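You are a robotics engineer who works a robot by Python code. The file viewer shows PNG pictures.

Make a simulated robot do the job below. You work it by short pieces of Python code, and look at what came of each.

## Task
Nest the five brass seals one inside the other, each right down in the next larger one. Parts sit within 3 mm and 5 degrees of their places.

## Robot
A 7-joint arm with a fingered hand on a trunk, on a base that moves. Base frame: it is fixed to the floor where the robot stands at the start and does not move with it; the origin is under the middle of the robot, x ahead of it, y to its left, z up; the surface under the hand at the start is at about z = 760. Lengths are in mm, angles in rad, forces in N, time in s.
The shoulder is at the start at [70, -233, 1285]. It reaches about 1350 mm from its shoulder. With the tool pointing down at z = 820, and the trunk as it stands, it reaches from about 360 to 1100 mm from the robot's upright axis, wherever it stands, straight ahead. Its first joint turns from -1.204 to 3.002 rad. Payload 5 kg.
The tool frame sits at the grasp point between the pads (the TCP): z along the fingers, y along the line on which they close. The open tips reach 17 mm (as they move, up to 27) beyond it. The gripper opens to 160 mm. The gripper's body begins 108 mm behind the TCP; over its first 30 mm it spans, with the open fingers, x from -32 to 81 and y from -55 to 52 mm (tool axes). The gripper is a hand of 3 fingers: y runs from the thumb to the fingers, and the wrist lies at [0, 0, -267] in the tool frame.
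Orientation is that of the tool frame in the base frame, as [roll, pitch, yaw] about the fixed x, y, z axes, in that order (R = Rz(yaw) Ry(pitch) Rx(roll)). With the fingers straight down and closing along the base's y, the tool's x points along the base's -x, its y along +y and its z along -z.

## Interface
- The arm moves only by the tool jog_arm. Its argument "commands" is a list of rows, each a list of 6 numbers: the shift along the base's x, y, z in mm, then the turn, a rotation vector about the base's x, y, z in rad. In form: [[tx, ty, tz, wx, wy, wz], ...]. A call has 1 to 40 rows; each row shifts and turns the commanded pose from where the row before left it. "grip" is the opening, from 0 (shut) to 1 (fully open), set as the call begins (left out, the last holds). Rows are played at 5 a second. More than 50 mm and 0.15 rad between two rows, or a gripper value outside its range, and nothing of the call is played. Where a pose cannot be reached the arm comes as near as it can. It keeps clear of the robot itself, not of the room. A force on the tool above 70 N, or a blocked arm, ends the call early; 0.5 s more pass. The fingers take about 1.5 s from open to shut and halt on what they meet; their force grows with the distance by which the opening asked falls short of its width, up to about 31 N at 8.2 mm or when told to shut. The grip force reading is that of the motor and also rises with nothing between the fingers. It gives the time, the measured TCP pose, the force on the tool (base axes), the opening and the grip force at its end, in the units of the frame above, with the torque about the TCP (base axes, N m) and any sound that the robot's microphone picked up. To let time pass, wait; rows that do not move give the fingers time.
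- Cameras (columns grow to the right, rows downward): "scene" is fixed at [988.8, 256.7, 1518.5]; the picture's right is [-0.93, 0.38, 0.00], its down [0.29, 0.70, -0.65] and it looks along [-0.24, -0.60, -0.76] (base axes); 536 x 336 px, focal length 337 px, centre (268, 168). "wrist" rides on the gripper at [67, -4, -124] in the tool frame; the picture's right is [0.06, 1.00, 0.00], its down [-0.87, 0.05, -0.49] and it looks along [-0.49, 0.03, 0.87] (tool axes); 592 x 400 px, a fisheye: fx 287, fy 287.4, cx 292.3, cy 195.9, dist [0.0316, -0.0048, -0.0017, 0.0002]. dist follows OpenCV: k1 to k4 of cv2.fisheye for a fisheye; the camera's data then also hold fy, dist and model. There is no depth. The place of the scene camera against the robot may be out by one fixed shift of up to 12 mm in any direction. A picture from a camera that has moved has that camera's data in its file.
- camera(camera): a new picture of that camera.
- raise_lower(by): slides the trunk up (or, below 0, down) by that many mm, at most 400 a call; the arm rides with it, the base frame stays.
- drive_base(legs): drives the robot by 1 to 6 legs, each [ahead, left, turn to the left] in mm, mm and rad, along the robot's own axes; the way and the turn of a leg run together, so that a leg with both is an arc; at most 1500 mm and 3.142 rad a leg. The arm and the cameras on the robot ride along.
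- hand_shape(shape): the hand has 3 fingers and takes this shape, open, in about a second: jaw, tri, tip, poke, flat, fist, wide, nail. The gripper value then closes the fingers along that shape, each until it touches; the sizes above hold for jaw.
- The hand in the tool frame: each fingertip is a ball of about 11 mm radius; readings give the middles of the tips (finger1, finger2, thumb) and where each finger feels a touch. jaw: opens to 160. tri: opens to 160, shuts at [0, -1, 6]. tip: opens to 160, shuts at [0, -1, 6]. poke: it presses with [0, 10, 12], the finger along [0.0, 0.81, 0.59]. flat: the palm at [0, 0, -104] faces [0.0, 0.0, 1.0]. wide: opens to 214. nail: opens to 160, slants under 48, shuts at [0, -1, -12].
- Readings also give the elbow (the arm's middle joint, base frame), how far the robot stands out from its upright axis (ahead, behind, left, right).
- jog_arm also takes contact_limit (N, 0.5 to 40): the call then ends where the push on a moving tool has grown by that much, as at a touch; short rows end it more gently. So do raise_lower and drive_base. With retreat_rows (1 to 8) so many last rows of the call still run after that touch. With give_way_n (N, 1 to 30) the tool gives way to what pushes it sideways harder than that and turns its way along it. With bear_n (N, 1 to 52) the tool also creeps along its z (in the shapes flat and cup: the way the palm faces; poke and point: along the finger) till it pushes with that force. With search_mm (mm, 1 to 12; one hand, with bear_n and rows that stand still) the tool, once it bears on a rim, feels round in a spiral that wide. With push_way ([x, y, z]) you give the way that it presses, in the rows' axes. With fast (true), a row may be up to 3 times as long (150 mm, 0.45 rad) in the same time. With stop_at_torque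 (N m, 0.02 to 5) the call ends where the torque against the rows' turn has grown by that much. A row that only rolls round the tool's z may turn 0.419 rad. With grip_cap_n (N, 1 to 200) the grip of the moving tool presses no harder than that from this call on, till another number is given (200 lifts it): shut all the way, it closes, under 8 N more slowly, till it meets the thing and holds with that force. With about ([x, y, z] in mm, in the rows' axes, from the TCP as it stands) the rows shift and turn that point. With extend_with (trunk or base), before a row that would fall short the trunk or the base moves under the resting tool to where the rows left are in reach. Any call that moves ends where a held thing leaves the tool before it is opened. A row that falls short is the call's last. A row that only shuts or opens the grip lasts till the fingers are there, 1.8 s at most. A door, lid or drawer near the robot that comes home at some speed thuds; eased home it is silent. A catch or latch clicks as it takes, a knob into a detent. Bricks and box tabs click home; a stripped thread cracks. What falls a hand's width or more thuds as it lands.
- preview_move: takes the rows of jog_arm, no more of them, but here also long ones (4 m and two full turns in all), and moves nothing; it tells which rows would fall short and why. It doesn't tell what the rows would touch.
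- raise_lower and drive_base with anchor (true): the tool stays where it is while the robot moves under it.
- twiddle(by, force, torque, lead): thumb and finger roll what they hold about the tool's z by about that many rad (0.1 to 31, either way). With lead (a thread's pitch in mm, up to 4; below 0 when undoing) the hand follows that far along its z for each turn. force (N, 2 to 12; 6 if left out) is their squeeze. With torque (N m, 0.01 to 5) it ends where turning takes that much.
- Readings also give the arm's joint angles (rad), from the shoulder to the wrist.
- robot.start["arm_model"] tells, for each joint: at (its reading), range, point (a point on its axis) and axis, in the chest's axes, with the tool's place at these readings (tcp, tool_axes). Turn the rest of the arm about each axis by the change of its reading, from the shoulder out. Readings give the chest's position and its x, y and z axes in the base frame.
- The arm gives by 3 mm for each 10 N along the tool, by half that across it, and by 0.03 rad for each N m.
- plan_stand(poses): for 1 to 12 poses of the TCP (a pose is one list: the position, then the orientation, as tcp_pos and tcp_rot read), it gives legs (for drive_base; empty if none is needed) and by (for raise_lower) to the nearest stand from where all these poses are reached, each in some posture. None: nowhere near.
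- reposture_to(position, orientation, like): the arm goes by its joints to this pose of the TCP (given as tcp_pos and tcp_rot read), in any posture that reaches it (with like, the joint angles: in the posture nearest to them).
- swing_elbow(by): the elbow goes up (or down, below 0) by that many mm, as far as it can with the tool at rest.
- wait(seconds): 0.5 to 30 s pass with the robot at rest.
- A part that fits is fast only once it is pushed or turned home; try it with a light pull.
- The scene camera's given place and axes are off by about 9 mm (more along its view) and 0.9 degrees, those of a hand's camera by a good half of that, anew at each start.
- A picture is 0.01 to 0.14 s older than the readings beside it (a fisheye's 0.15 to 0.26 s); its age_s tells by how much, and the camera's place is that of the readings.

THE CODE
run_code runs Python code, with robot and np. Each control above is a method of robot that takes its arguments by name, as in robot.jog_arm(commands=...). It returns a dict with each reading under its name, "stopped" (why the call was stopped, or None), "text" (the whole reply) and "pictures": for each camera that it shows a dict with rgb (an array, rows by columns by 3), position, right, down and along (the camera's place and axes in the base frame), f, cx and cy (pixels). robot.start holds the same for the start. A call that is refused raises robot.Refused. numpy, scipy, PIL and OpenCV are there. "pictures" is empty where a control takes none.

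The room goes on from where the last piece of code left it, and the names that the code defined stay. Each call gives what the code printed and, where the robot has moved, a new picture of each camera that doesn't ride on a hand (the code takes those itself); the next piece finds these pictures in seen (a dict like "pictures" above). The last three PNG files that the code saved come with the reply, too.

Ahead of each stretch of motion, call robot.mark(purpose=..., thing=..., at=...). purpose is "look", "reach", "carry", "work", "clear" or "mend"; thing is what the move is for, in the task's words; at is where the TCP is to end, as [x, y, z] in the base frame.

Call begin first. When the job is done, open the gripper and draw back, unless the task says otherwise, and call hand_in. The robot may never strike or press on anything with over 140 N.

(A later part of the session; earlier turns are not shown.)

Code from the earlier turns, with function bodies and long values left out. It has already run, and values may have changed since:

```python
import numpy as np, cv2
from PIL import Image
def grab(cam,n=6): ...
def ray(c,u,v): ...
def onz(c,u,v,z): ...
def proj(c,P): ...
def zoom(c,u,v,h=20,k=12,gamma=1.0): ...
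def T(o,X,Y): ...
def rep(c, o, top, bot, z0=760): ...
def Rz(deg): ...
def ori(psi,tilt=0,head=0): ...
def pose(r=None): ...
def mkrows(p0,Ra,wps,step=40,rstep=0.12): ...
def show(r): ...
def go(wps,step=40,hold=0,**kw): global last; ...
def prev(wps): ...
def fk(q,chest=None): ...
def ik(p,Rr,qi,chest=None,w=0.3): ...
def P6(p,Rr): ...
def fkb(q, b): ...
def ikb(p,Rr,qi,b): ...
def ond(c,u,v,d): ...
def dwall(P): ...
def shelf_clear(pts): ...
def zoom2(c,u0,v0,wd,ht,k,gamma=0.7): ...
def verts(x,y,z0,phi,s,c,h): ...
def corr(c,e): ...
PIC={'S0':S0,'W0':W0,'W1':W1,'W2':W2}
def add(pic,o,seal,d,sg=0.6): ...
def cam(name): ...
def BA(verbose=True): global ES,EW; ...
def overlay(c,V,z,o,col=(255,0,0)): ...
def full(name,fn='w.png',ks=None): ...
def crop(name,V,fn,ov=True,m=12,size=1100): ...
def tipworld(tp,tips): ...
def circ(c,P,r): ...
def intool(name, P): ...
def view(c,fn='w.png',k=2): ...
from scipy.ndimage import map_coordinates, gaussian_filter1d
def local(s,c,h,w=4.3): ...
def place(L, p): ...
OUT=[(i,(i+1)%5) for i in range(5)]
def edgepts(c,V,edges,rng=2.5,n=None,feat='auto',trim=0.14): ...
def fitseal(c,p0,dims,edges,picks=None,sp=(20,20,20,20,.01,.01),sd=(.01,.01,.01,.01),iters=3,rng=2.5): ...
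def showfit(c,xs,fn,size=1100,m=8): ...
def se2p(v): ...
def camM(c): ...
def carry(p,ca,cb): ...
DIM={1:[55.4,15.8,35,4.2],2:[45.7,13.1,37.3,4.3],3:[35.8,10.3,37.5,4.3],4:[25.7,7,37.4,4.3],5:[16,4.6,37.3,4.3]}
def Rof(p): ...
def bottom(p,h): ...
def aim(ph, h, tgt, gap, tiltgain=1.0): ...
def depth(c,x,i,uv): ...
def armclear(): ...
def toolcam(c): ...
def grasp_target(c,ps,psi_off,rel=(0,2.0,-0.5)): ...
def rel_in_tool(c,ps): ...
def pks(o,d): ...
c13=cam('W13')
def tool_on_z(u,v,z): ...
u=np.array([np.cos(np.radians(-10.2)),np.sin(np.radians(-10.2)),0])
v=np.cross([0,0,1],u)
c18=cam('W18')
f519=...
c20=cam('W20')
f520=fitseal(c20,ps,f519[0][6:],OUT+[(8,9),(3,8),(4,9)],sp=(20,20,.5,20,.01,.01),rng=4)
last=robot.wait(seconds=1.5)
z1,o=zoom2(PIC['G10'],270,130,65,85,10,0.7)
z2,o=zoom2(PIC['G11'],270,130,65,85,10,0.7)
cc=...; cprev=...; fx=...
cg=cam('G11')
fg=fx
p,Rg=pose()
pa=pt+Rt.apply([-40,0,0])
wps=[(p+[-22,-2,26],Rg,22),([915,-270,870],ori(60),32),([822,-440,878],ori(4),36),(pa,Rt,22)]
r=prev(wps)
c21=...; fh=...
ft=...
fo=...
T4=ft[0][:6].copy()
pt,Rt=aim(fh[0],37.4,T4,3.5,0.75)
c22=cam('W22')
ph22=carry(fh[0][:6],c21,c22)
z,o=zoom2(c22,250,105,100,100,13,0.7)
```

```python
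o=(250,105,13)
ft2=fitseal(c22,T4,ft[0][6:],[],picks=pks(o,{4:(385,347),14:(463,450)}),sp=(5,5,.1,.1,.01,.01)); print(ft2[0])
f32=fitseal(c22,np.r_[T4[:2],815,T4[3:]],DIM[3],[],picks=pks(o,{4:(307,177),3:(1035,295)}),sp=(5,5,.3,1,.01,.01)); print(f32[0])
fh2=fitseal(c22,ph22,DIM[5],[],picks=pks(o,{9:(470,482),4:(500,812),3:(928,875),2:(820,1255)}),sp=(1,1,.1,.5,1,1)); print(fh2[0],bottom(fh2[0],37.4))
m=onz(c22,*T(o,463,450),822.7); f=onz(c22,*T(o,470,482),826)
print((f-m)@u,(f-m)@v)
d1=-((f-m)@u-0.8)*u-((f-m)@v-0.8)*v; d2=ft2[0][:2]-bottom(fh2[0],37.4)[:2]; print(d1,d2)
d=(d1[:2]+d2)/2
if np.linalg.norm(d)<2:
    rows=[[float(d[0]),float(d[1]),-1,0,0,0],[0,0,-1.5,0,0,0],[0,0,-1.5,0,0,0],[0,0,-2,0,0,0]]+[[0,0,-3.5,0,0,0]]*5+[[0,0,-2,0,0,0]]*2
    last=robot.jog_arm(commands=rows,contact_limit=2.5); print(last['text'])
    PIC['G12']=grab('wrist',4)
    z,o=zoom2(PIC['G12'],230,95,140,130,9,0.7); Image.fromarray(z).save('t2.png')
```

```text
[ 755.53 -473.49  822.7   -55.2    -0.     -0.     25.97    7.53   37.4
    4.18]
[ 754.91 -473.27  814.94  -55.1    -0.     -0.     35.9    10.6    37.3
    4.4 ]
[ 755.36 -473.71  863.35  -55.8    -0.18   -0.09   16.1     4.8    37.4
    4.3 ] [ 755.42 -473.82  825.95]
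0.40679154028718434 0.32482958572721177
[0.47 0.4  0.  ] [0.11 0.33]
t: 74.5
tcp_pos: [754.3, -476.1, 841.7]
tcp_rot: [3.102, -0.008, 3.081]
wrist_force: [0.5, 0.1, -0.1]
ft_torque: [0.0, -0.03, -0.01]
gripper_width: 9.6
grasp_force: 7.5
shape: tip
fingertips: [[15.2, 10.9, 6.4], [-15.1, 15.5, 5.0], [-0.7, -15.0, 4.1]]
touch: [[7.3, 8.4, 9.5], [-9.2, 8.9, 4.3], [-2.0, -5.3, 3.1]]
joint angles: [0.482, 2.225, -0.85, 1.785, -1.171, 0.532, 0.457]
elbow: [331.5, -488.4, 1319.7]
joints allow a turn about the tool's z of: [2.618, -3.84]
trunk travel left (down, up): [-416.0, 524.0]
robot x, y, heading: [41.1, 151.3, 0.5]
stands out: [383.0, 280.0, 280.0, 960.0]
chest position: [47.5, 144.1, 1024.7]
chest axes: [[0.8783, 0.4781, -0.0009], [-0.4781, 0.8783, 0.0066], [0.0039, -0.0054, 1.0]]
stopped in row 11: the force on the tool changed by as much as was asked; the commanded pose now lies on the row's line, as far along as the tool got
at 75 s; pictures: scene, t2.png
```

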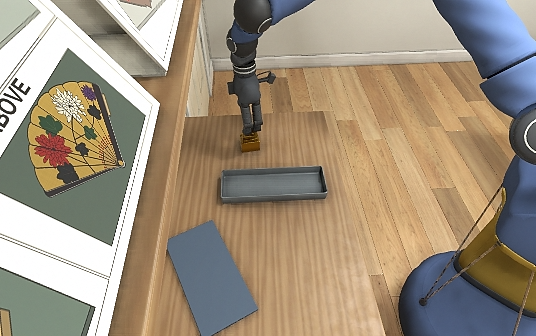

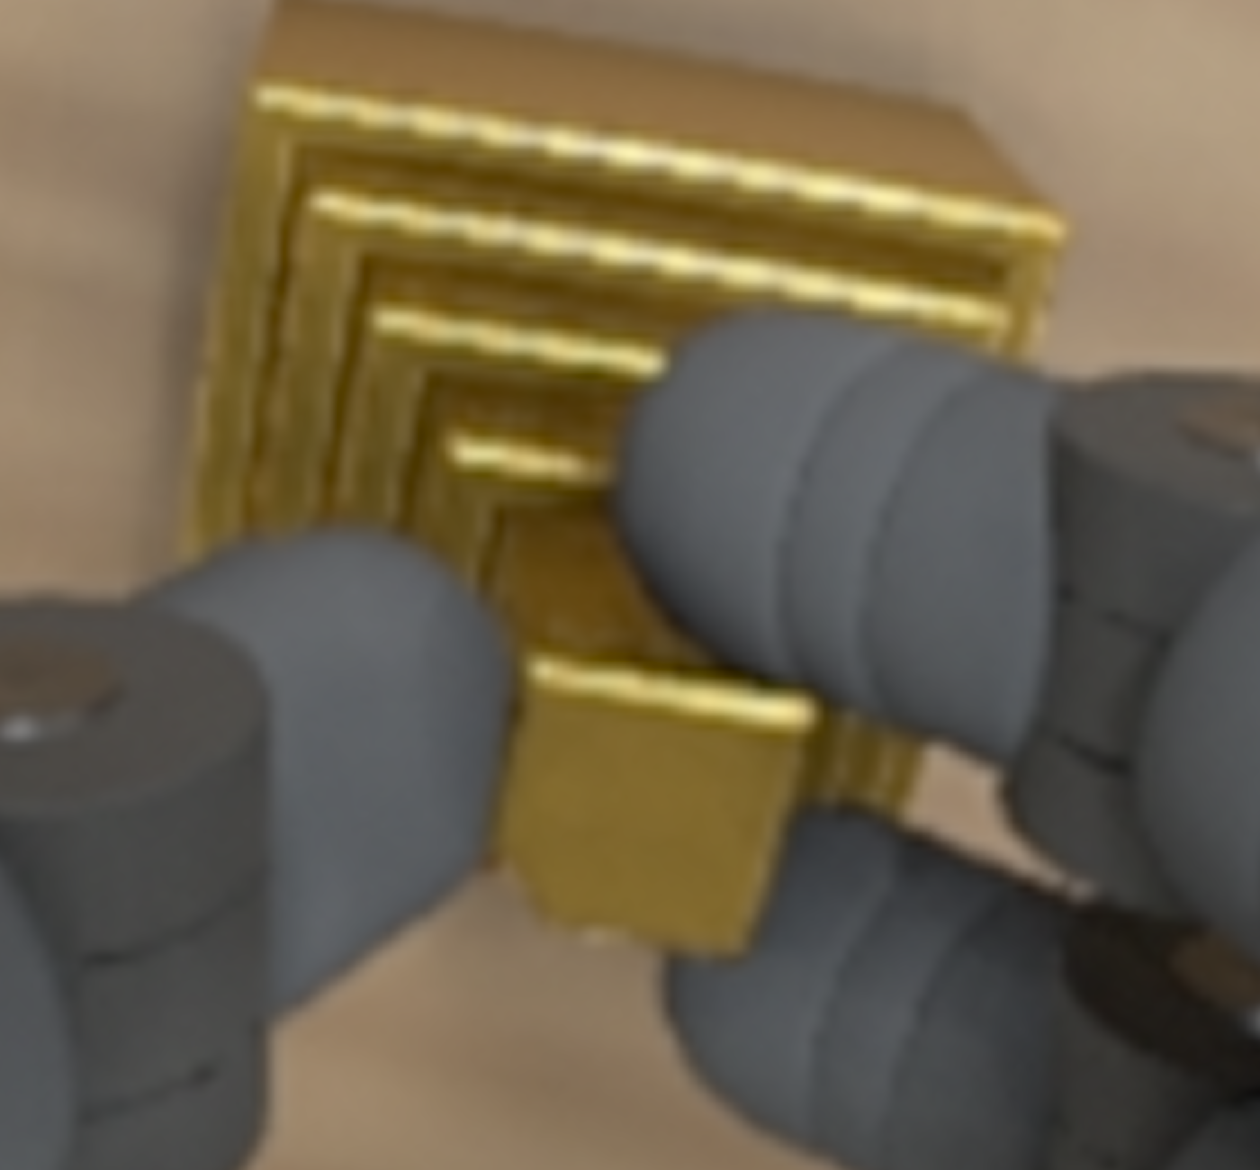

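```python
p,Ra=pose()
robot.mark(purpose='clear',thing='smallest brass seal',at=(p+[-45,0,55]).tolist())
last=robot.jog_arm(commands=[[0,0,0.8,0,0,0],[0]*6,[0]*6,[0,0,8,0,0,0],[0,0,18,0,0,0],[-18,0,18,0,0,0],[-27,0,10,0,0,0],[0]*6],grip=0.3); print(last['text'])
PIC['W23']=grab('wrist',8); c23=cam('W23'); view(PIC['W23'])
Vs=np.vstack([place(local(*DIM[1]),np.array([756,-473.3,800,-55,0,0]))[:10],place(local(*DIM[5]),np.array([756,-473.3,832,-55,0,0]))[:5]])
o=crop('W23',Vs,'t2.png',ov=False,m=8)
PIC['S1']=grab('scene',10); z,o2=zoom2(PIC['S1'],228,116,44,44,22,0.7); Image.fromarray(z).save('t1.png')
```

```text
t: 77.6
tcp_pos: [708.0, -475.9, 895.4]
tcp_rot: [3.102, -0.006, 3.081]
wrist_force: [-0.9, -0.4, 0.5]
ft_torque: [-0.02, 0.01, 0.02]
gripper_width: 48.5
grasp_force: 0.1
shape: tip
fingertips: [[15.1, 34.9, 6.0], [-14.3, 34.7, 6.2], [-0.3, -34.8, 5.1]]
joint angles: [0.541, 2.33, -0.859, 1.848, -1.206, 0.592, 0.435]
elbow: [277.0, -477.6, 1352.5]
joints allow a turn about the tool's z of: [2.618, -3.665]
trunk travel left (down, up): [-416.0, 524.0]
robot x, y, heading: [41.1, 151.3, 0.5]
stands out: [349.0, 280.0, 280.0, 949.0]
chest position: [47.4, 144.1, 1024.7]
chest axes: [[0.8782, 0.4783, -0.0007], [-0.4783, 0.8782, 0.0065], [0.0038, -0.0054, 1.0]]
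t2.png (250, 124, 11)
at 78 s; pictures: scene, w.png, t2.png, t1.png
```

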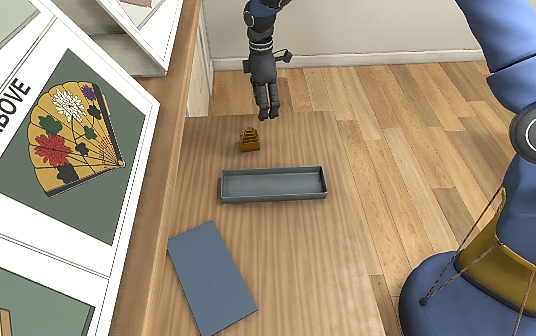

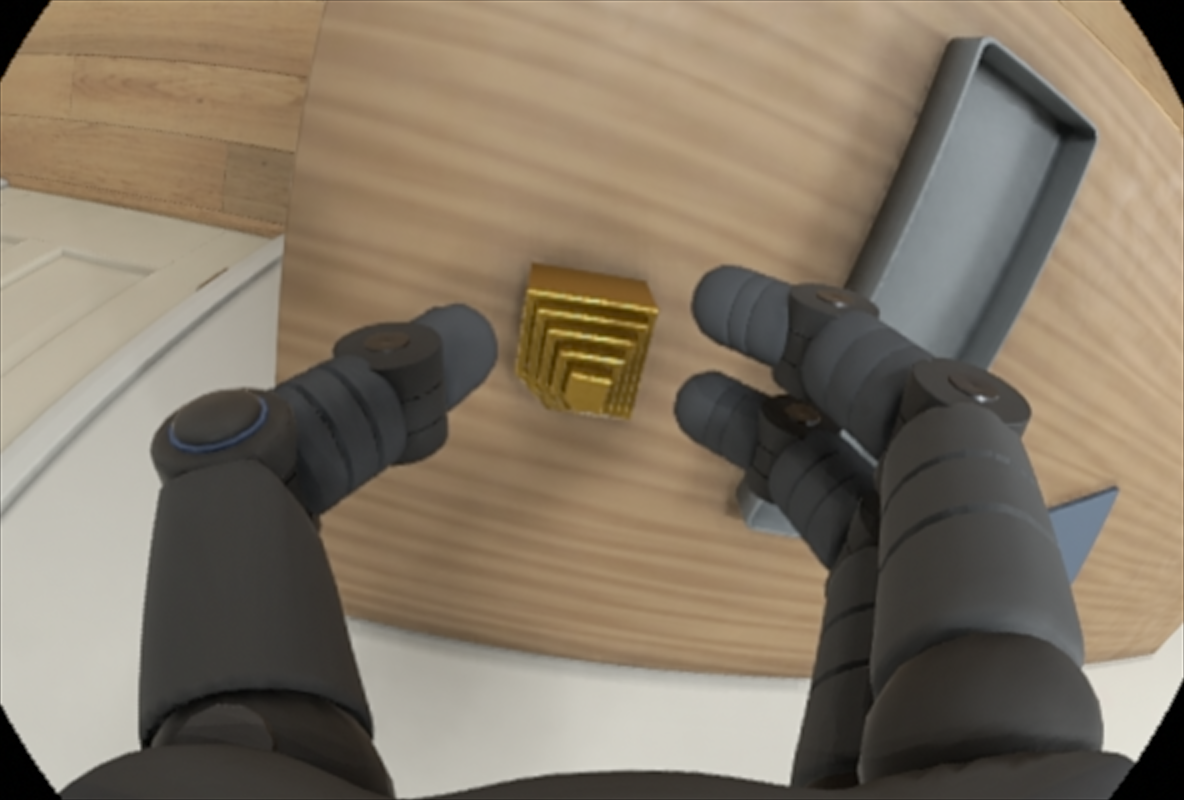

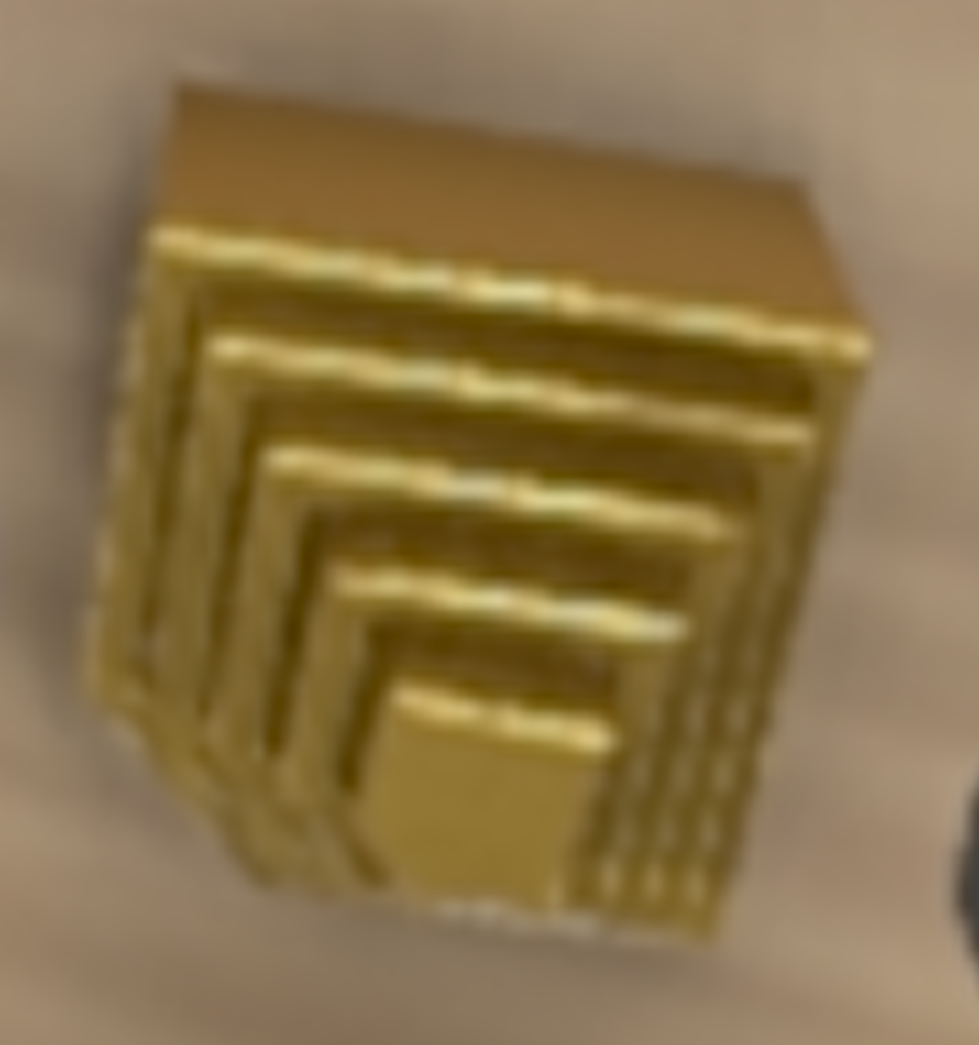

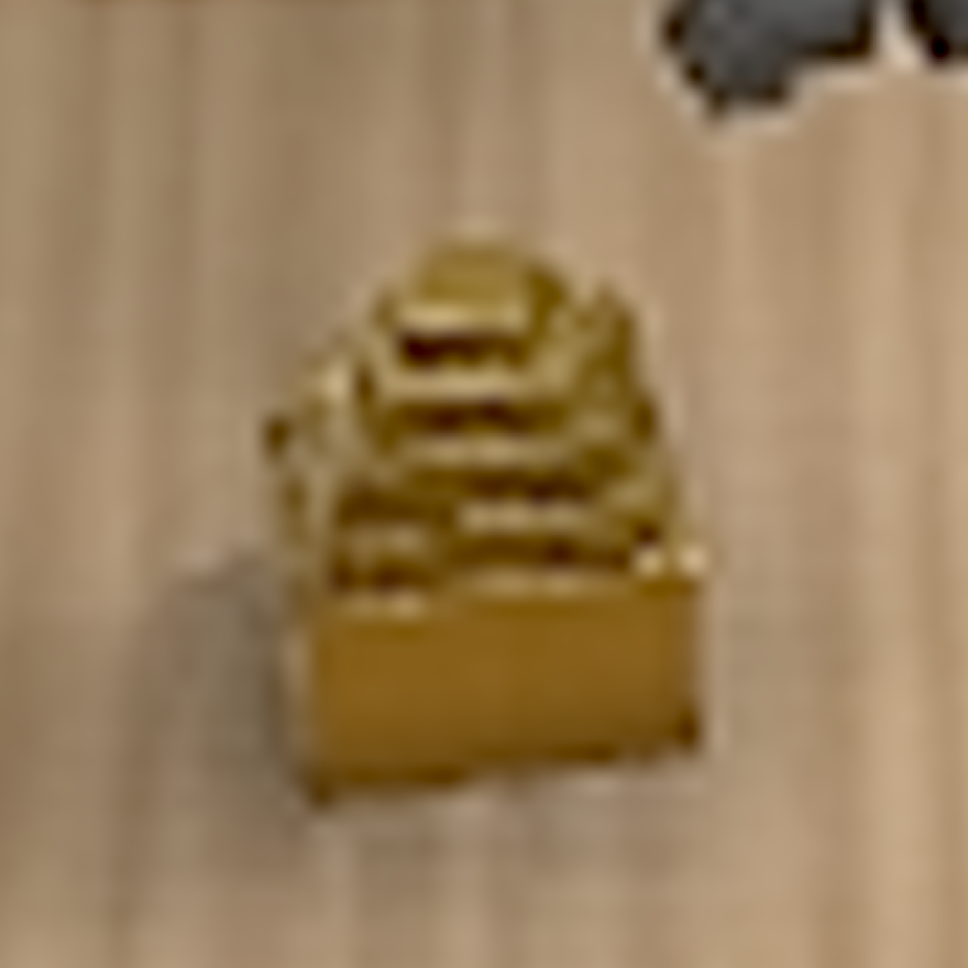

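```python
o=(250,124,11)
fo=fitseal(c23,np.array([756,-473.3,799.9,-55.2,0,0]),DIM[1],[],picks=pks(o,{4:(150,222),3:(875,333),9:(178,78),8:(805,178),2:(715,945)}),sp=(5,5,.01,2,.01,.01)); print(fo[0][:4])
prevz=799.9
for k,d in [(2,{4:(207,332),3:(815,422)}),(3,{4:(265,445),3:(745,515)}),(4,{4:(330,562),3:(688,617)}),(5,{4:(390,683),3:(615,727)})]:
    f=fitseal(c23,np.r_[fo[0][:2],prevz+7.5,fo[0][3],0,0],DIM[k],[],picks=pks(o,d),sp=(.05,.5,10,4,.01,.01)); print(k,f[0][:4],'step',round(f[0][2]-prevz,1)); prevz=f[0][2]
for cc,k,z,d,fl in [(c13,3,815,{14:(420,432),13:(808,452),11:(517,785),12:(783,795),4:(365,372),3:(868,398)},{11:(522,632),12:(735,640)}),(c18,4,822.7,{14:(480,500),13:(715,503),11:(537,714),12:(705,715),4:(423,442),3:(775,448)},{11:(538,567),12:(668,567)})]:
    o=(220,80,8); f=fitseal(cc,np.array([756,-473.3,z,-55.2,0,0]),DIM[k],[],picks=pks(o,d),sp=(5,5,.3,2,.01,.01))
    print('socket depth',k,[depth(cc,f[0],i,T(o,*p))[0] for i,p in fl.items()])
```

```text
[ 754.29 -474.8   799.9   -55.47]
2 [ 754.29 -474.52  808.59  -55.23] step 8.7
3 [ 754.3  -474.59  816.18  -55.41] step 7.6
4 [ 754.29 -474.18  824.03  -56.44] step 7.9
5 [ 754.29 -474.39  832.    -58.83] step 8.0
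socket depth 3 [np.float64(29.900000000000002), np.float64(30.700000000000003)]
socket depth 4 [np.float64(31.700000000000003), np.float64(32.800000000000004)]
at 78 s; pictures: none, as the robot has not moved
```

```python
PIC['W24']=grab('wrist',16); cc=cam('W24'); G=cc['rgb'][...,:2].mean(2)
o=(250,124,11)
for k,z,(A,B) in [(1,799.9,((165,238),(860,345))),(2,808,((220,347),(800,433))),(3,816,((280,460),(725,525))),(4,824,((345,578),(675,628))),(5,832,((402,698),(600,738)))]:
    A=np.array(T(o,*A)); B=np.array(T(o,*B)); P=[]
    for uu in range(int(np.ceil(A[0])),int(B[0])+1):
        v0=A[1]+(B[1]-A[1])*(uu-A[0])/(B[0]-A[0]); vs=np.linspace(v0-2.2,v0+2.2,45)
        g=map_coordinates(G,[vs,np.full(45,uu)],order=3); w=np.maximum(g-(g.max()+g[-1])/2,0)
        P.append(onz(cc,uu,(w*vs).sum()/max(w.sum(),1e-6),z)[:2])
    P=np.array(P); sl=np.polyfit(P[:,1],P[:,0],1)[0]; print(k,len(P),round(-np.degrees(np.arctan(sl))-45,1))
f5=fitseal(cc,np.array([754.3,-474.4,832,-57,0,0]),DIM[5],OUT,sp=(1,1,.3,5,.01,.01),rng=1.8); print(f5[0][:4]); showfit(cc,[f5],'t1.png',m=16)
```

```text
1 63 -55.0
2 53 -55.4
3 41 -55.7
4 30 -55.6
5 18 -59.0
[ 753.99 -474.31  831.97  -57.58]
t1.png (265, 149, 14)
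at 78 s; pictures: t1.png
```

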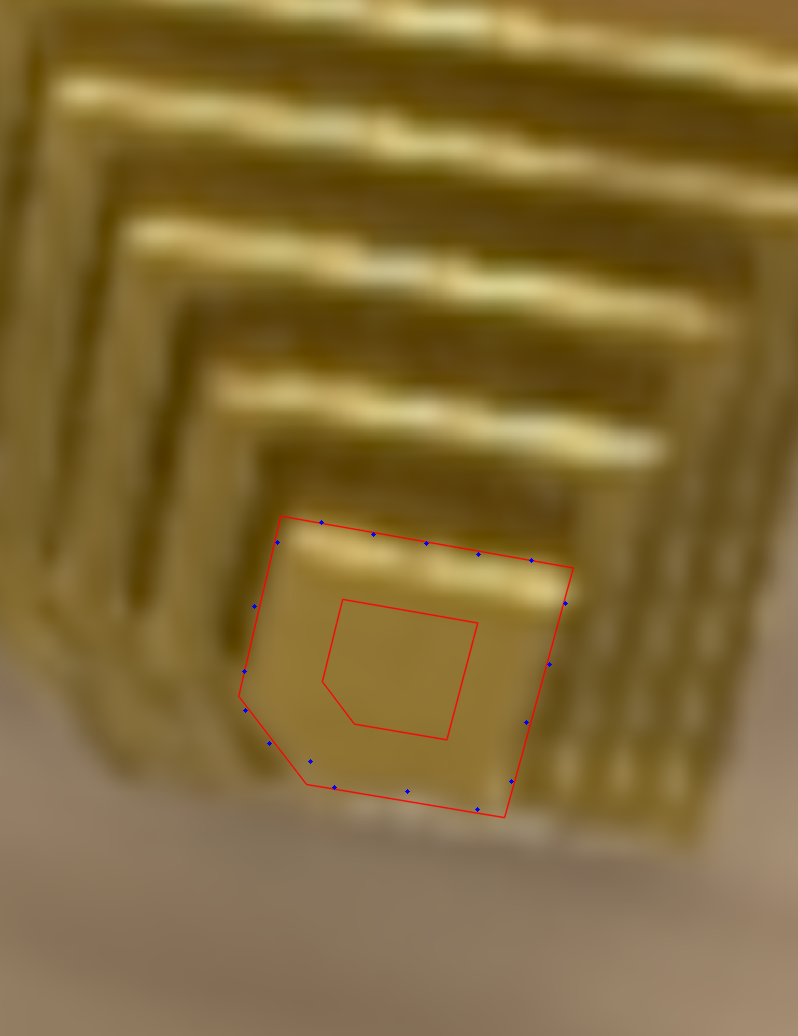

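```python
def edgeang(cc,x,i,j,sign,rng=1.8):
    V=place(local(*x[6:]),x[:6]); G=cc['rgb'][...,:2].mean(2); P=[]
    for t in np.linspace(.15,.85,25):
        Q=V[i]+(V[j]-V[i])*t; uv=proj(cc,np.array([Q,Q+(V[j]-V[i])*.01,x[:3]])); tg=uv[1]-uv[0]; tg/=np.linalg.norm(tg); nr=np.array([-tg[1],tg[0]])
        if nr@(uv[2]-uv[0])<0: nr=-nr
        ss=np.arange(-rng,rng+.01,.1); S=uv[0]+ss[:,None]*nr
        g=sign*np.gradient(map_coordinates(G,[S[:,1],S[:,0]],order=3)); w=np.maximum(g-g.max()*.4,0)
        P.append(onz(cc,*(uv[0]+nr*(w*ss).sum()/w.sum()),x[2])[:2])
    P=np.array(P); d=np.linalg.svd(P-P.mean(0))[2][0]; e=(V[j]-V[i])[:2]; d*=np.sign(d@e)
    return round(x[3]+np.degrees(np.arctan2(e[0]*d[1]-e[1]*d[0],e@d)),1)
print('5',[edgeang(cc,f5[0],i,j,1) for i,j in [(3,4),(4,0),(2,3)]])
x4=np.r_[754.3,-474.2,824,-55.8,0,0,DIM[4]]
print('4',[edgeang(cc,x4,i,j,1) for i,j in [(3,4),(4,0)]])
```

```text
5 [np.float64(-58.0), np.float64(-58.6), np.float64(-60.3)]
4 [np.float64(-55.9), np.float64(-56.4)]
at 78 s; pictures: none, as the robot has not moved
```

Request:
hand_in()

```text
Handed in.
```

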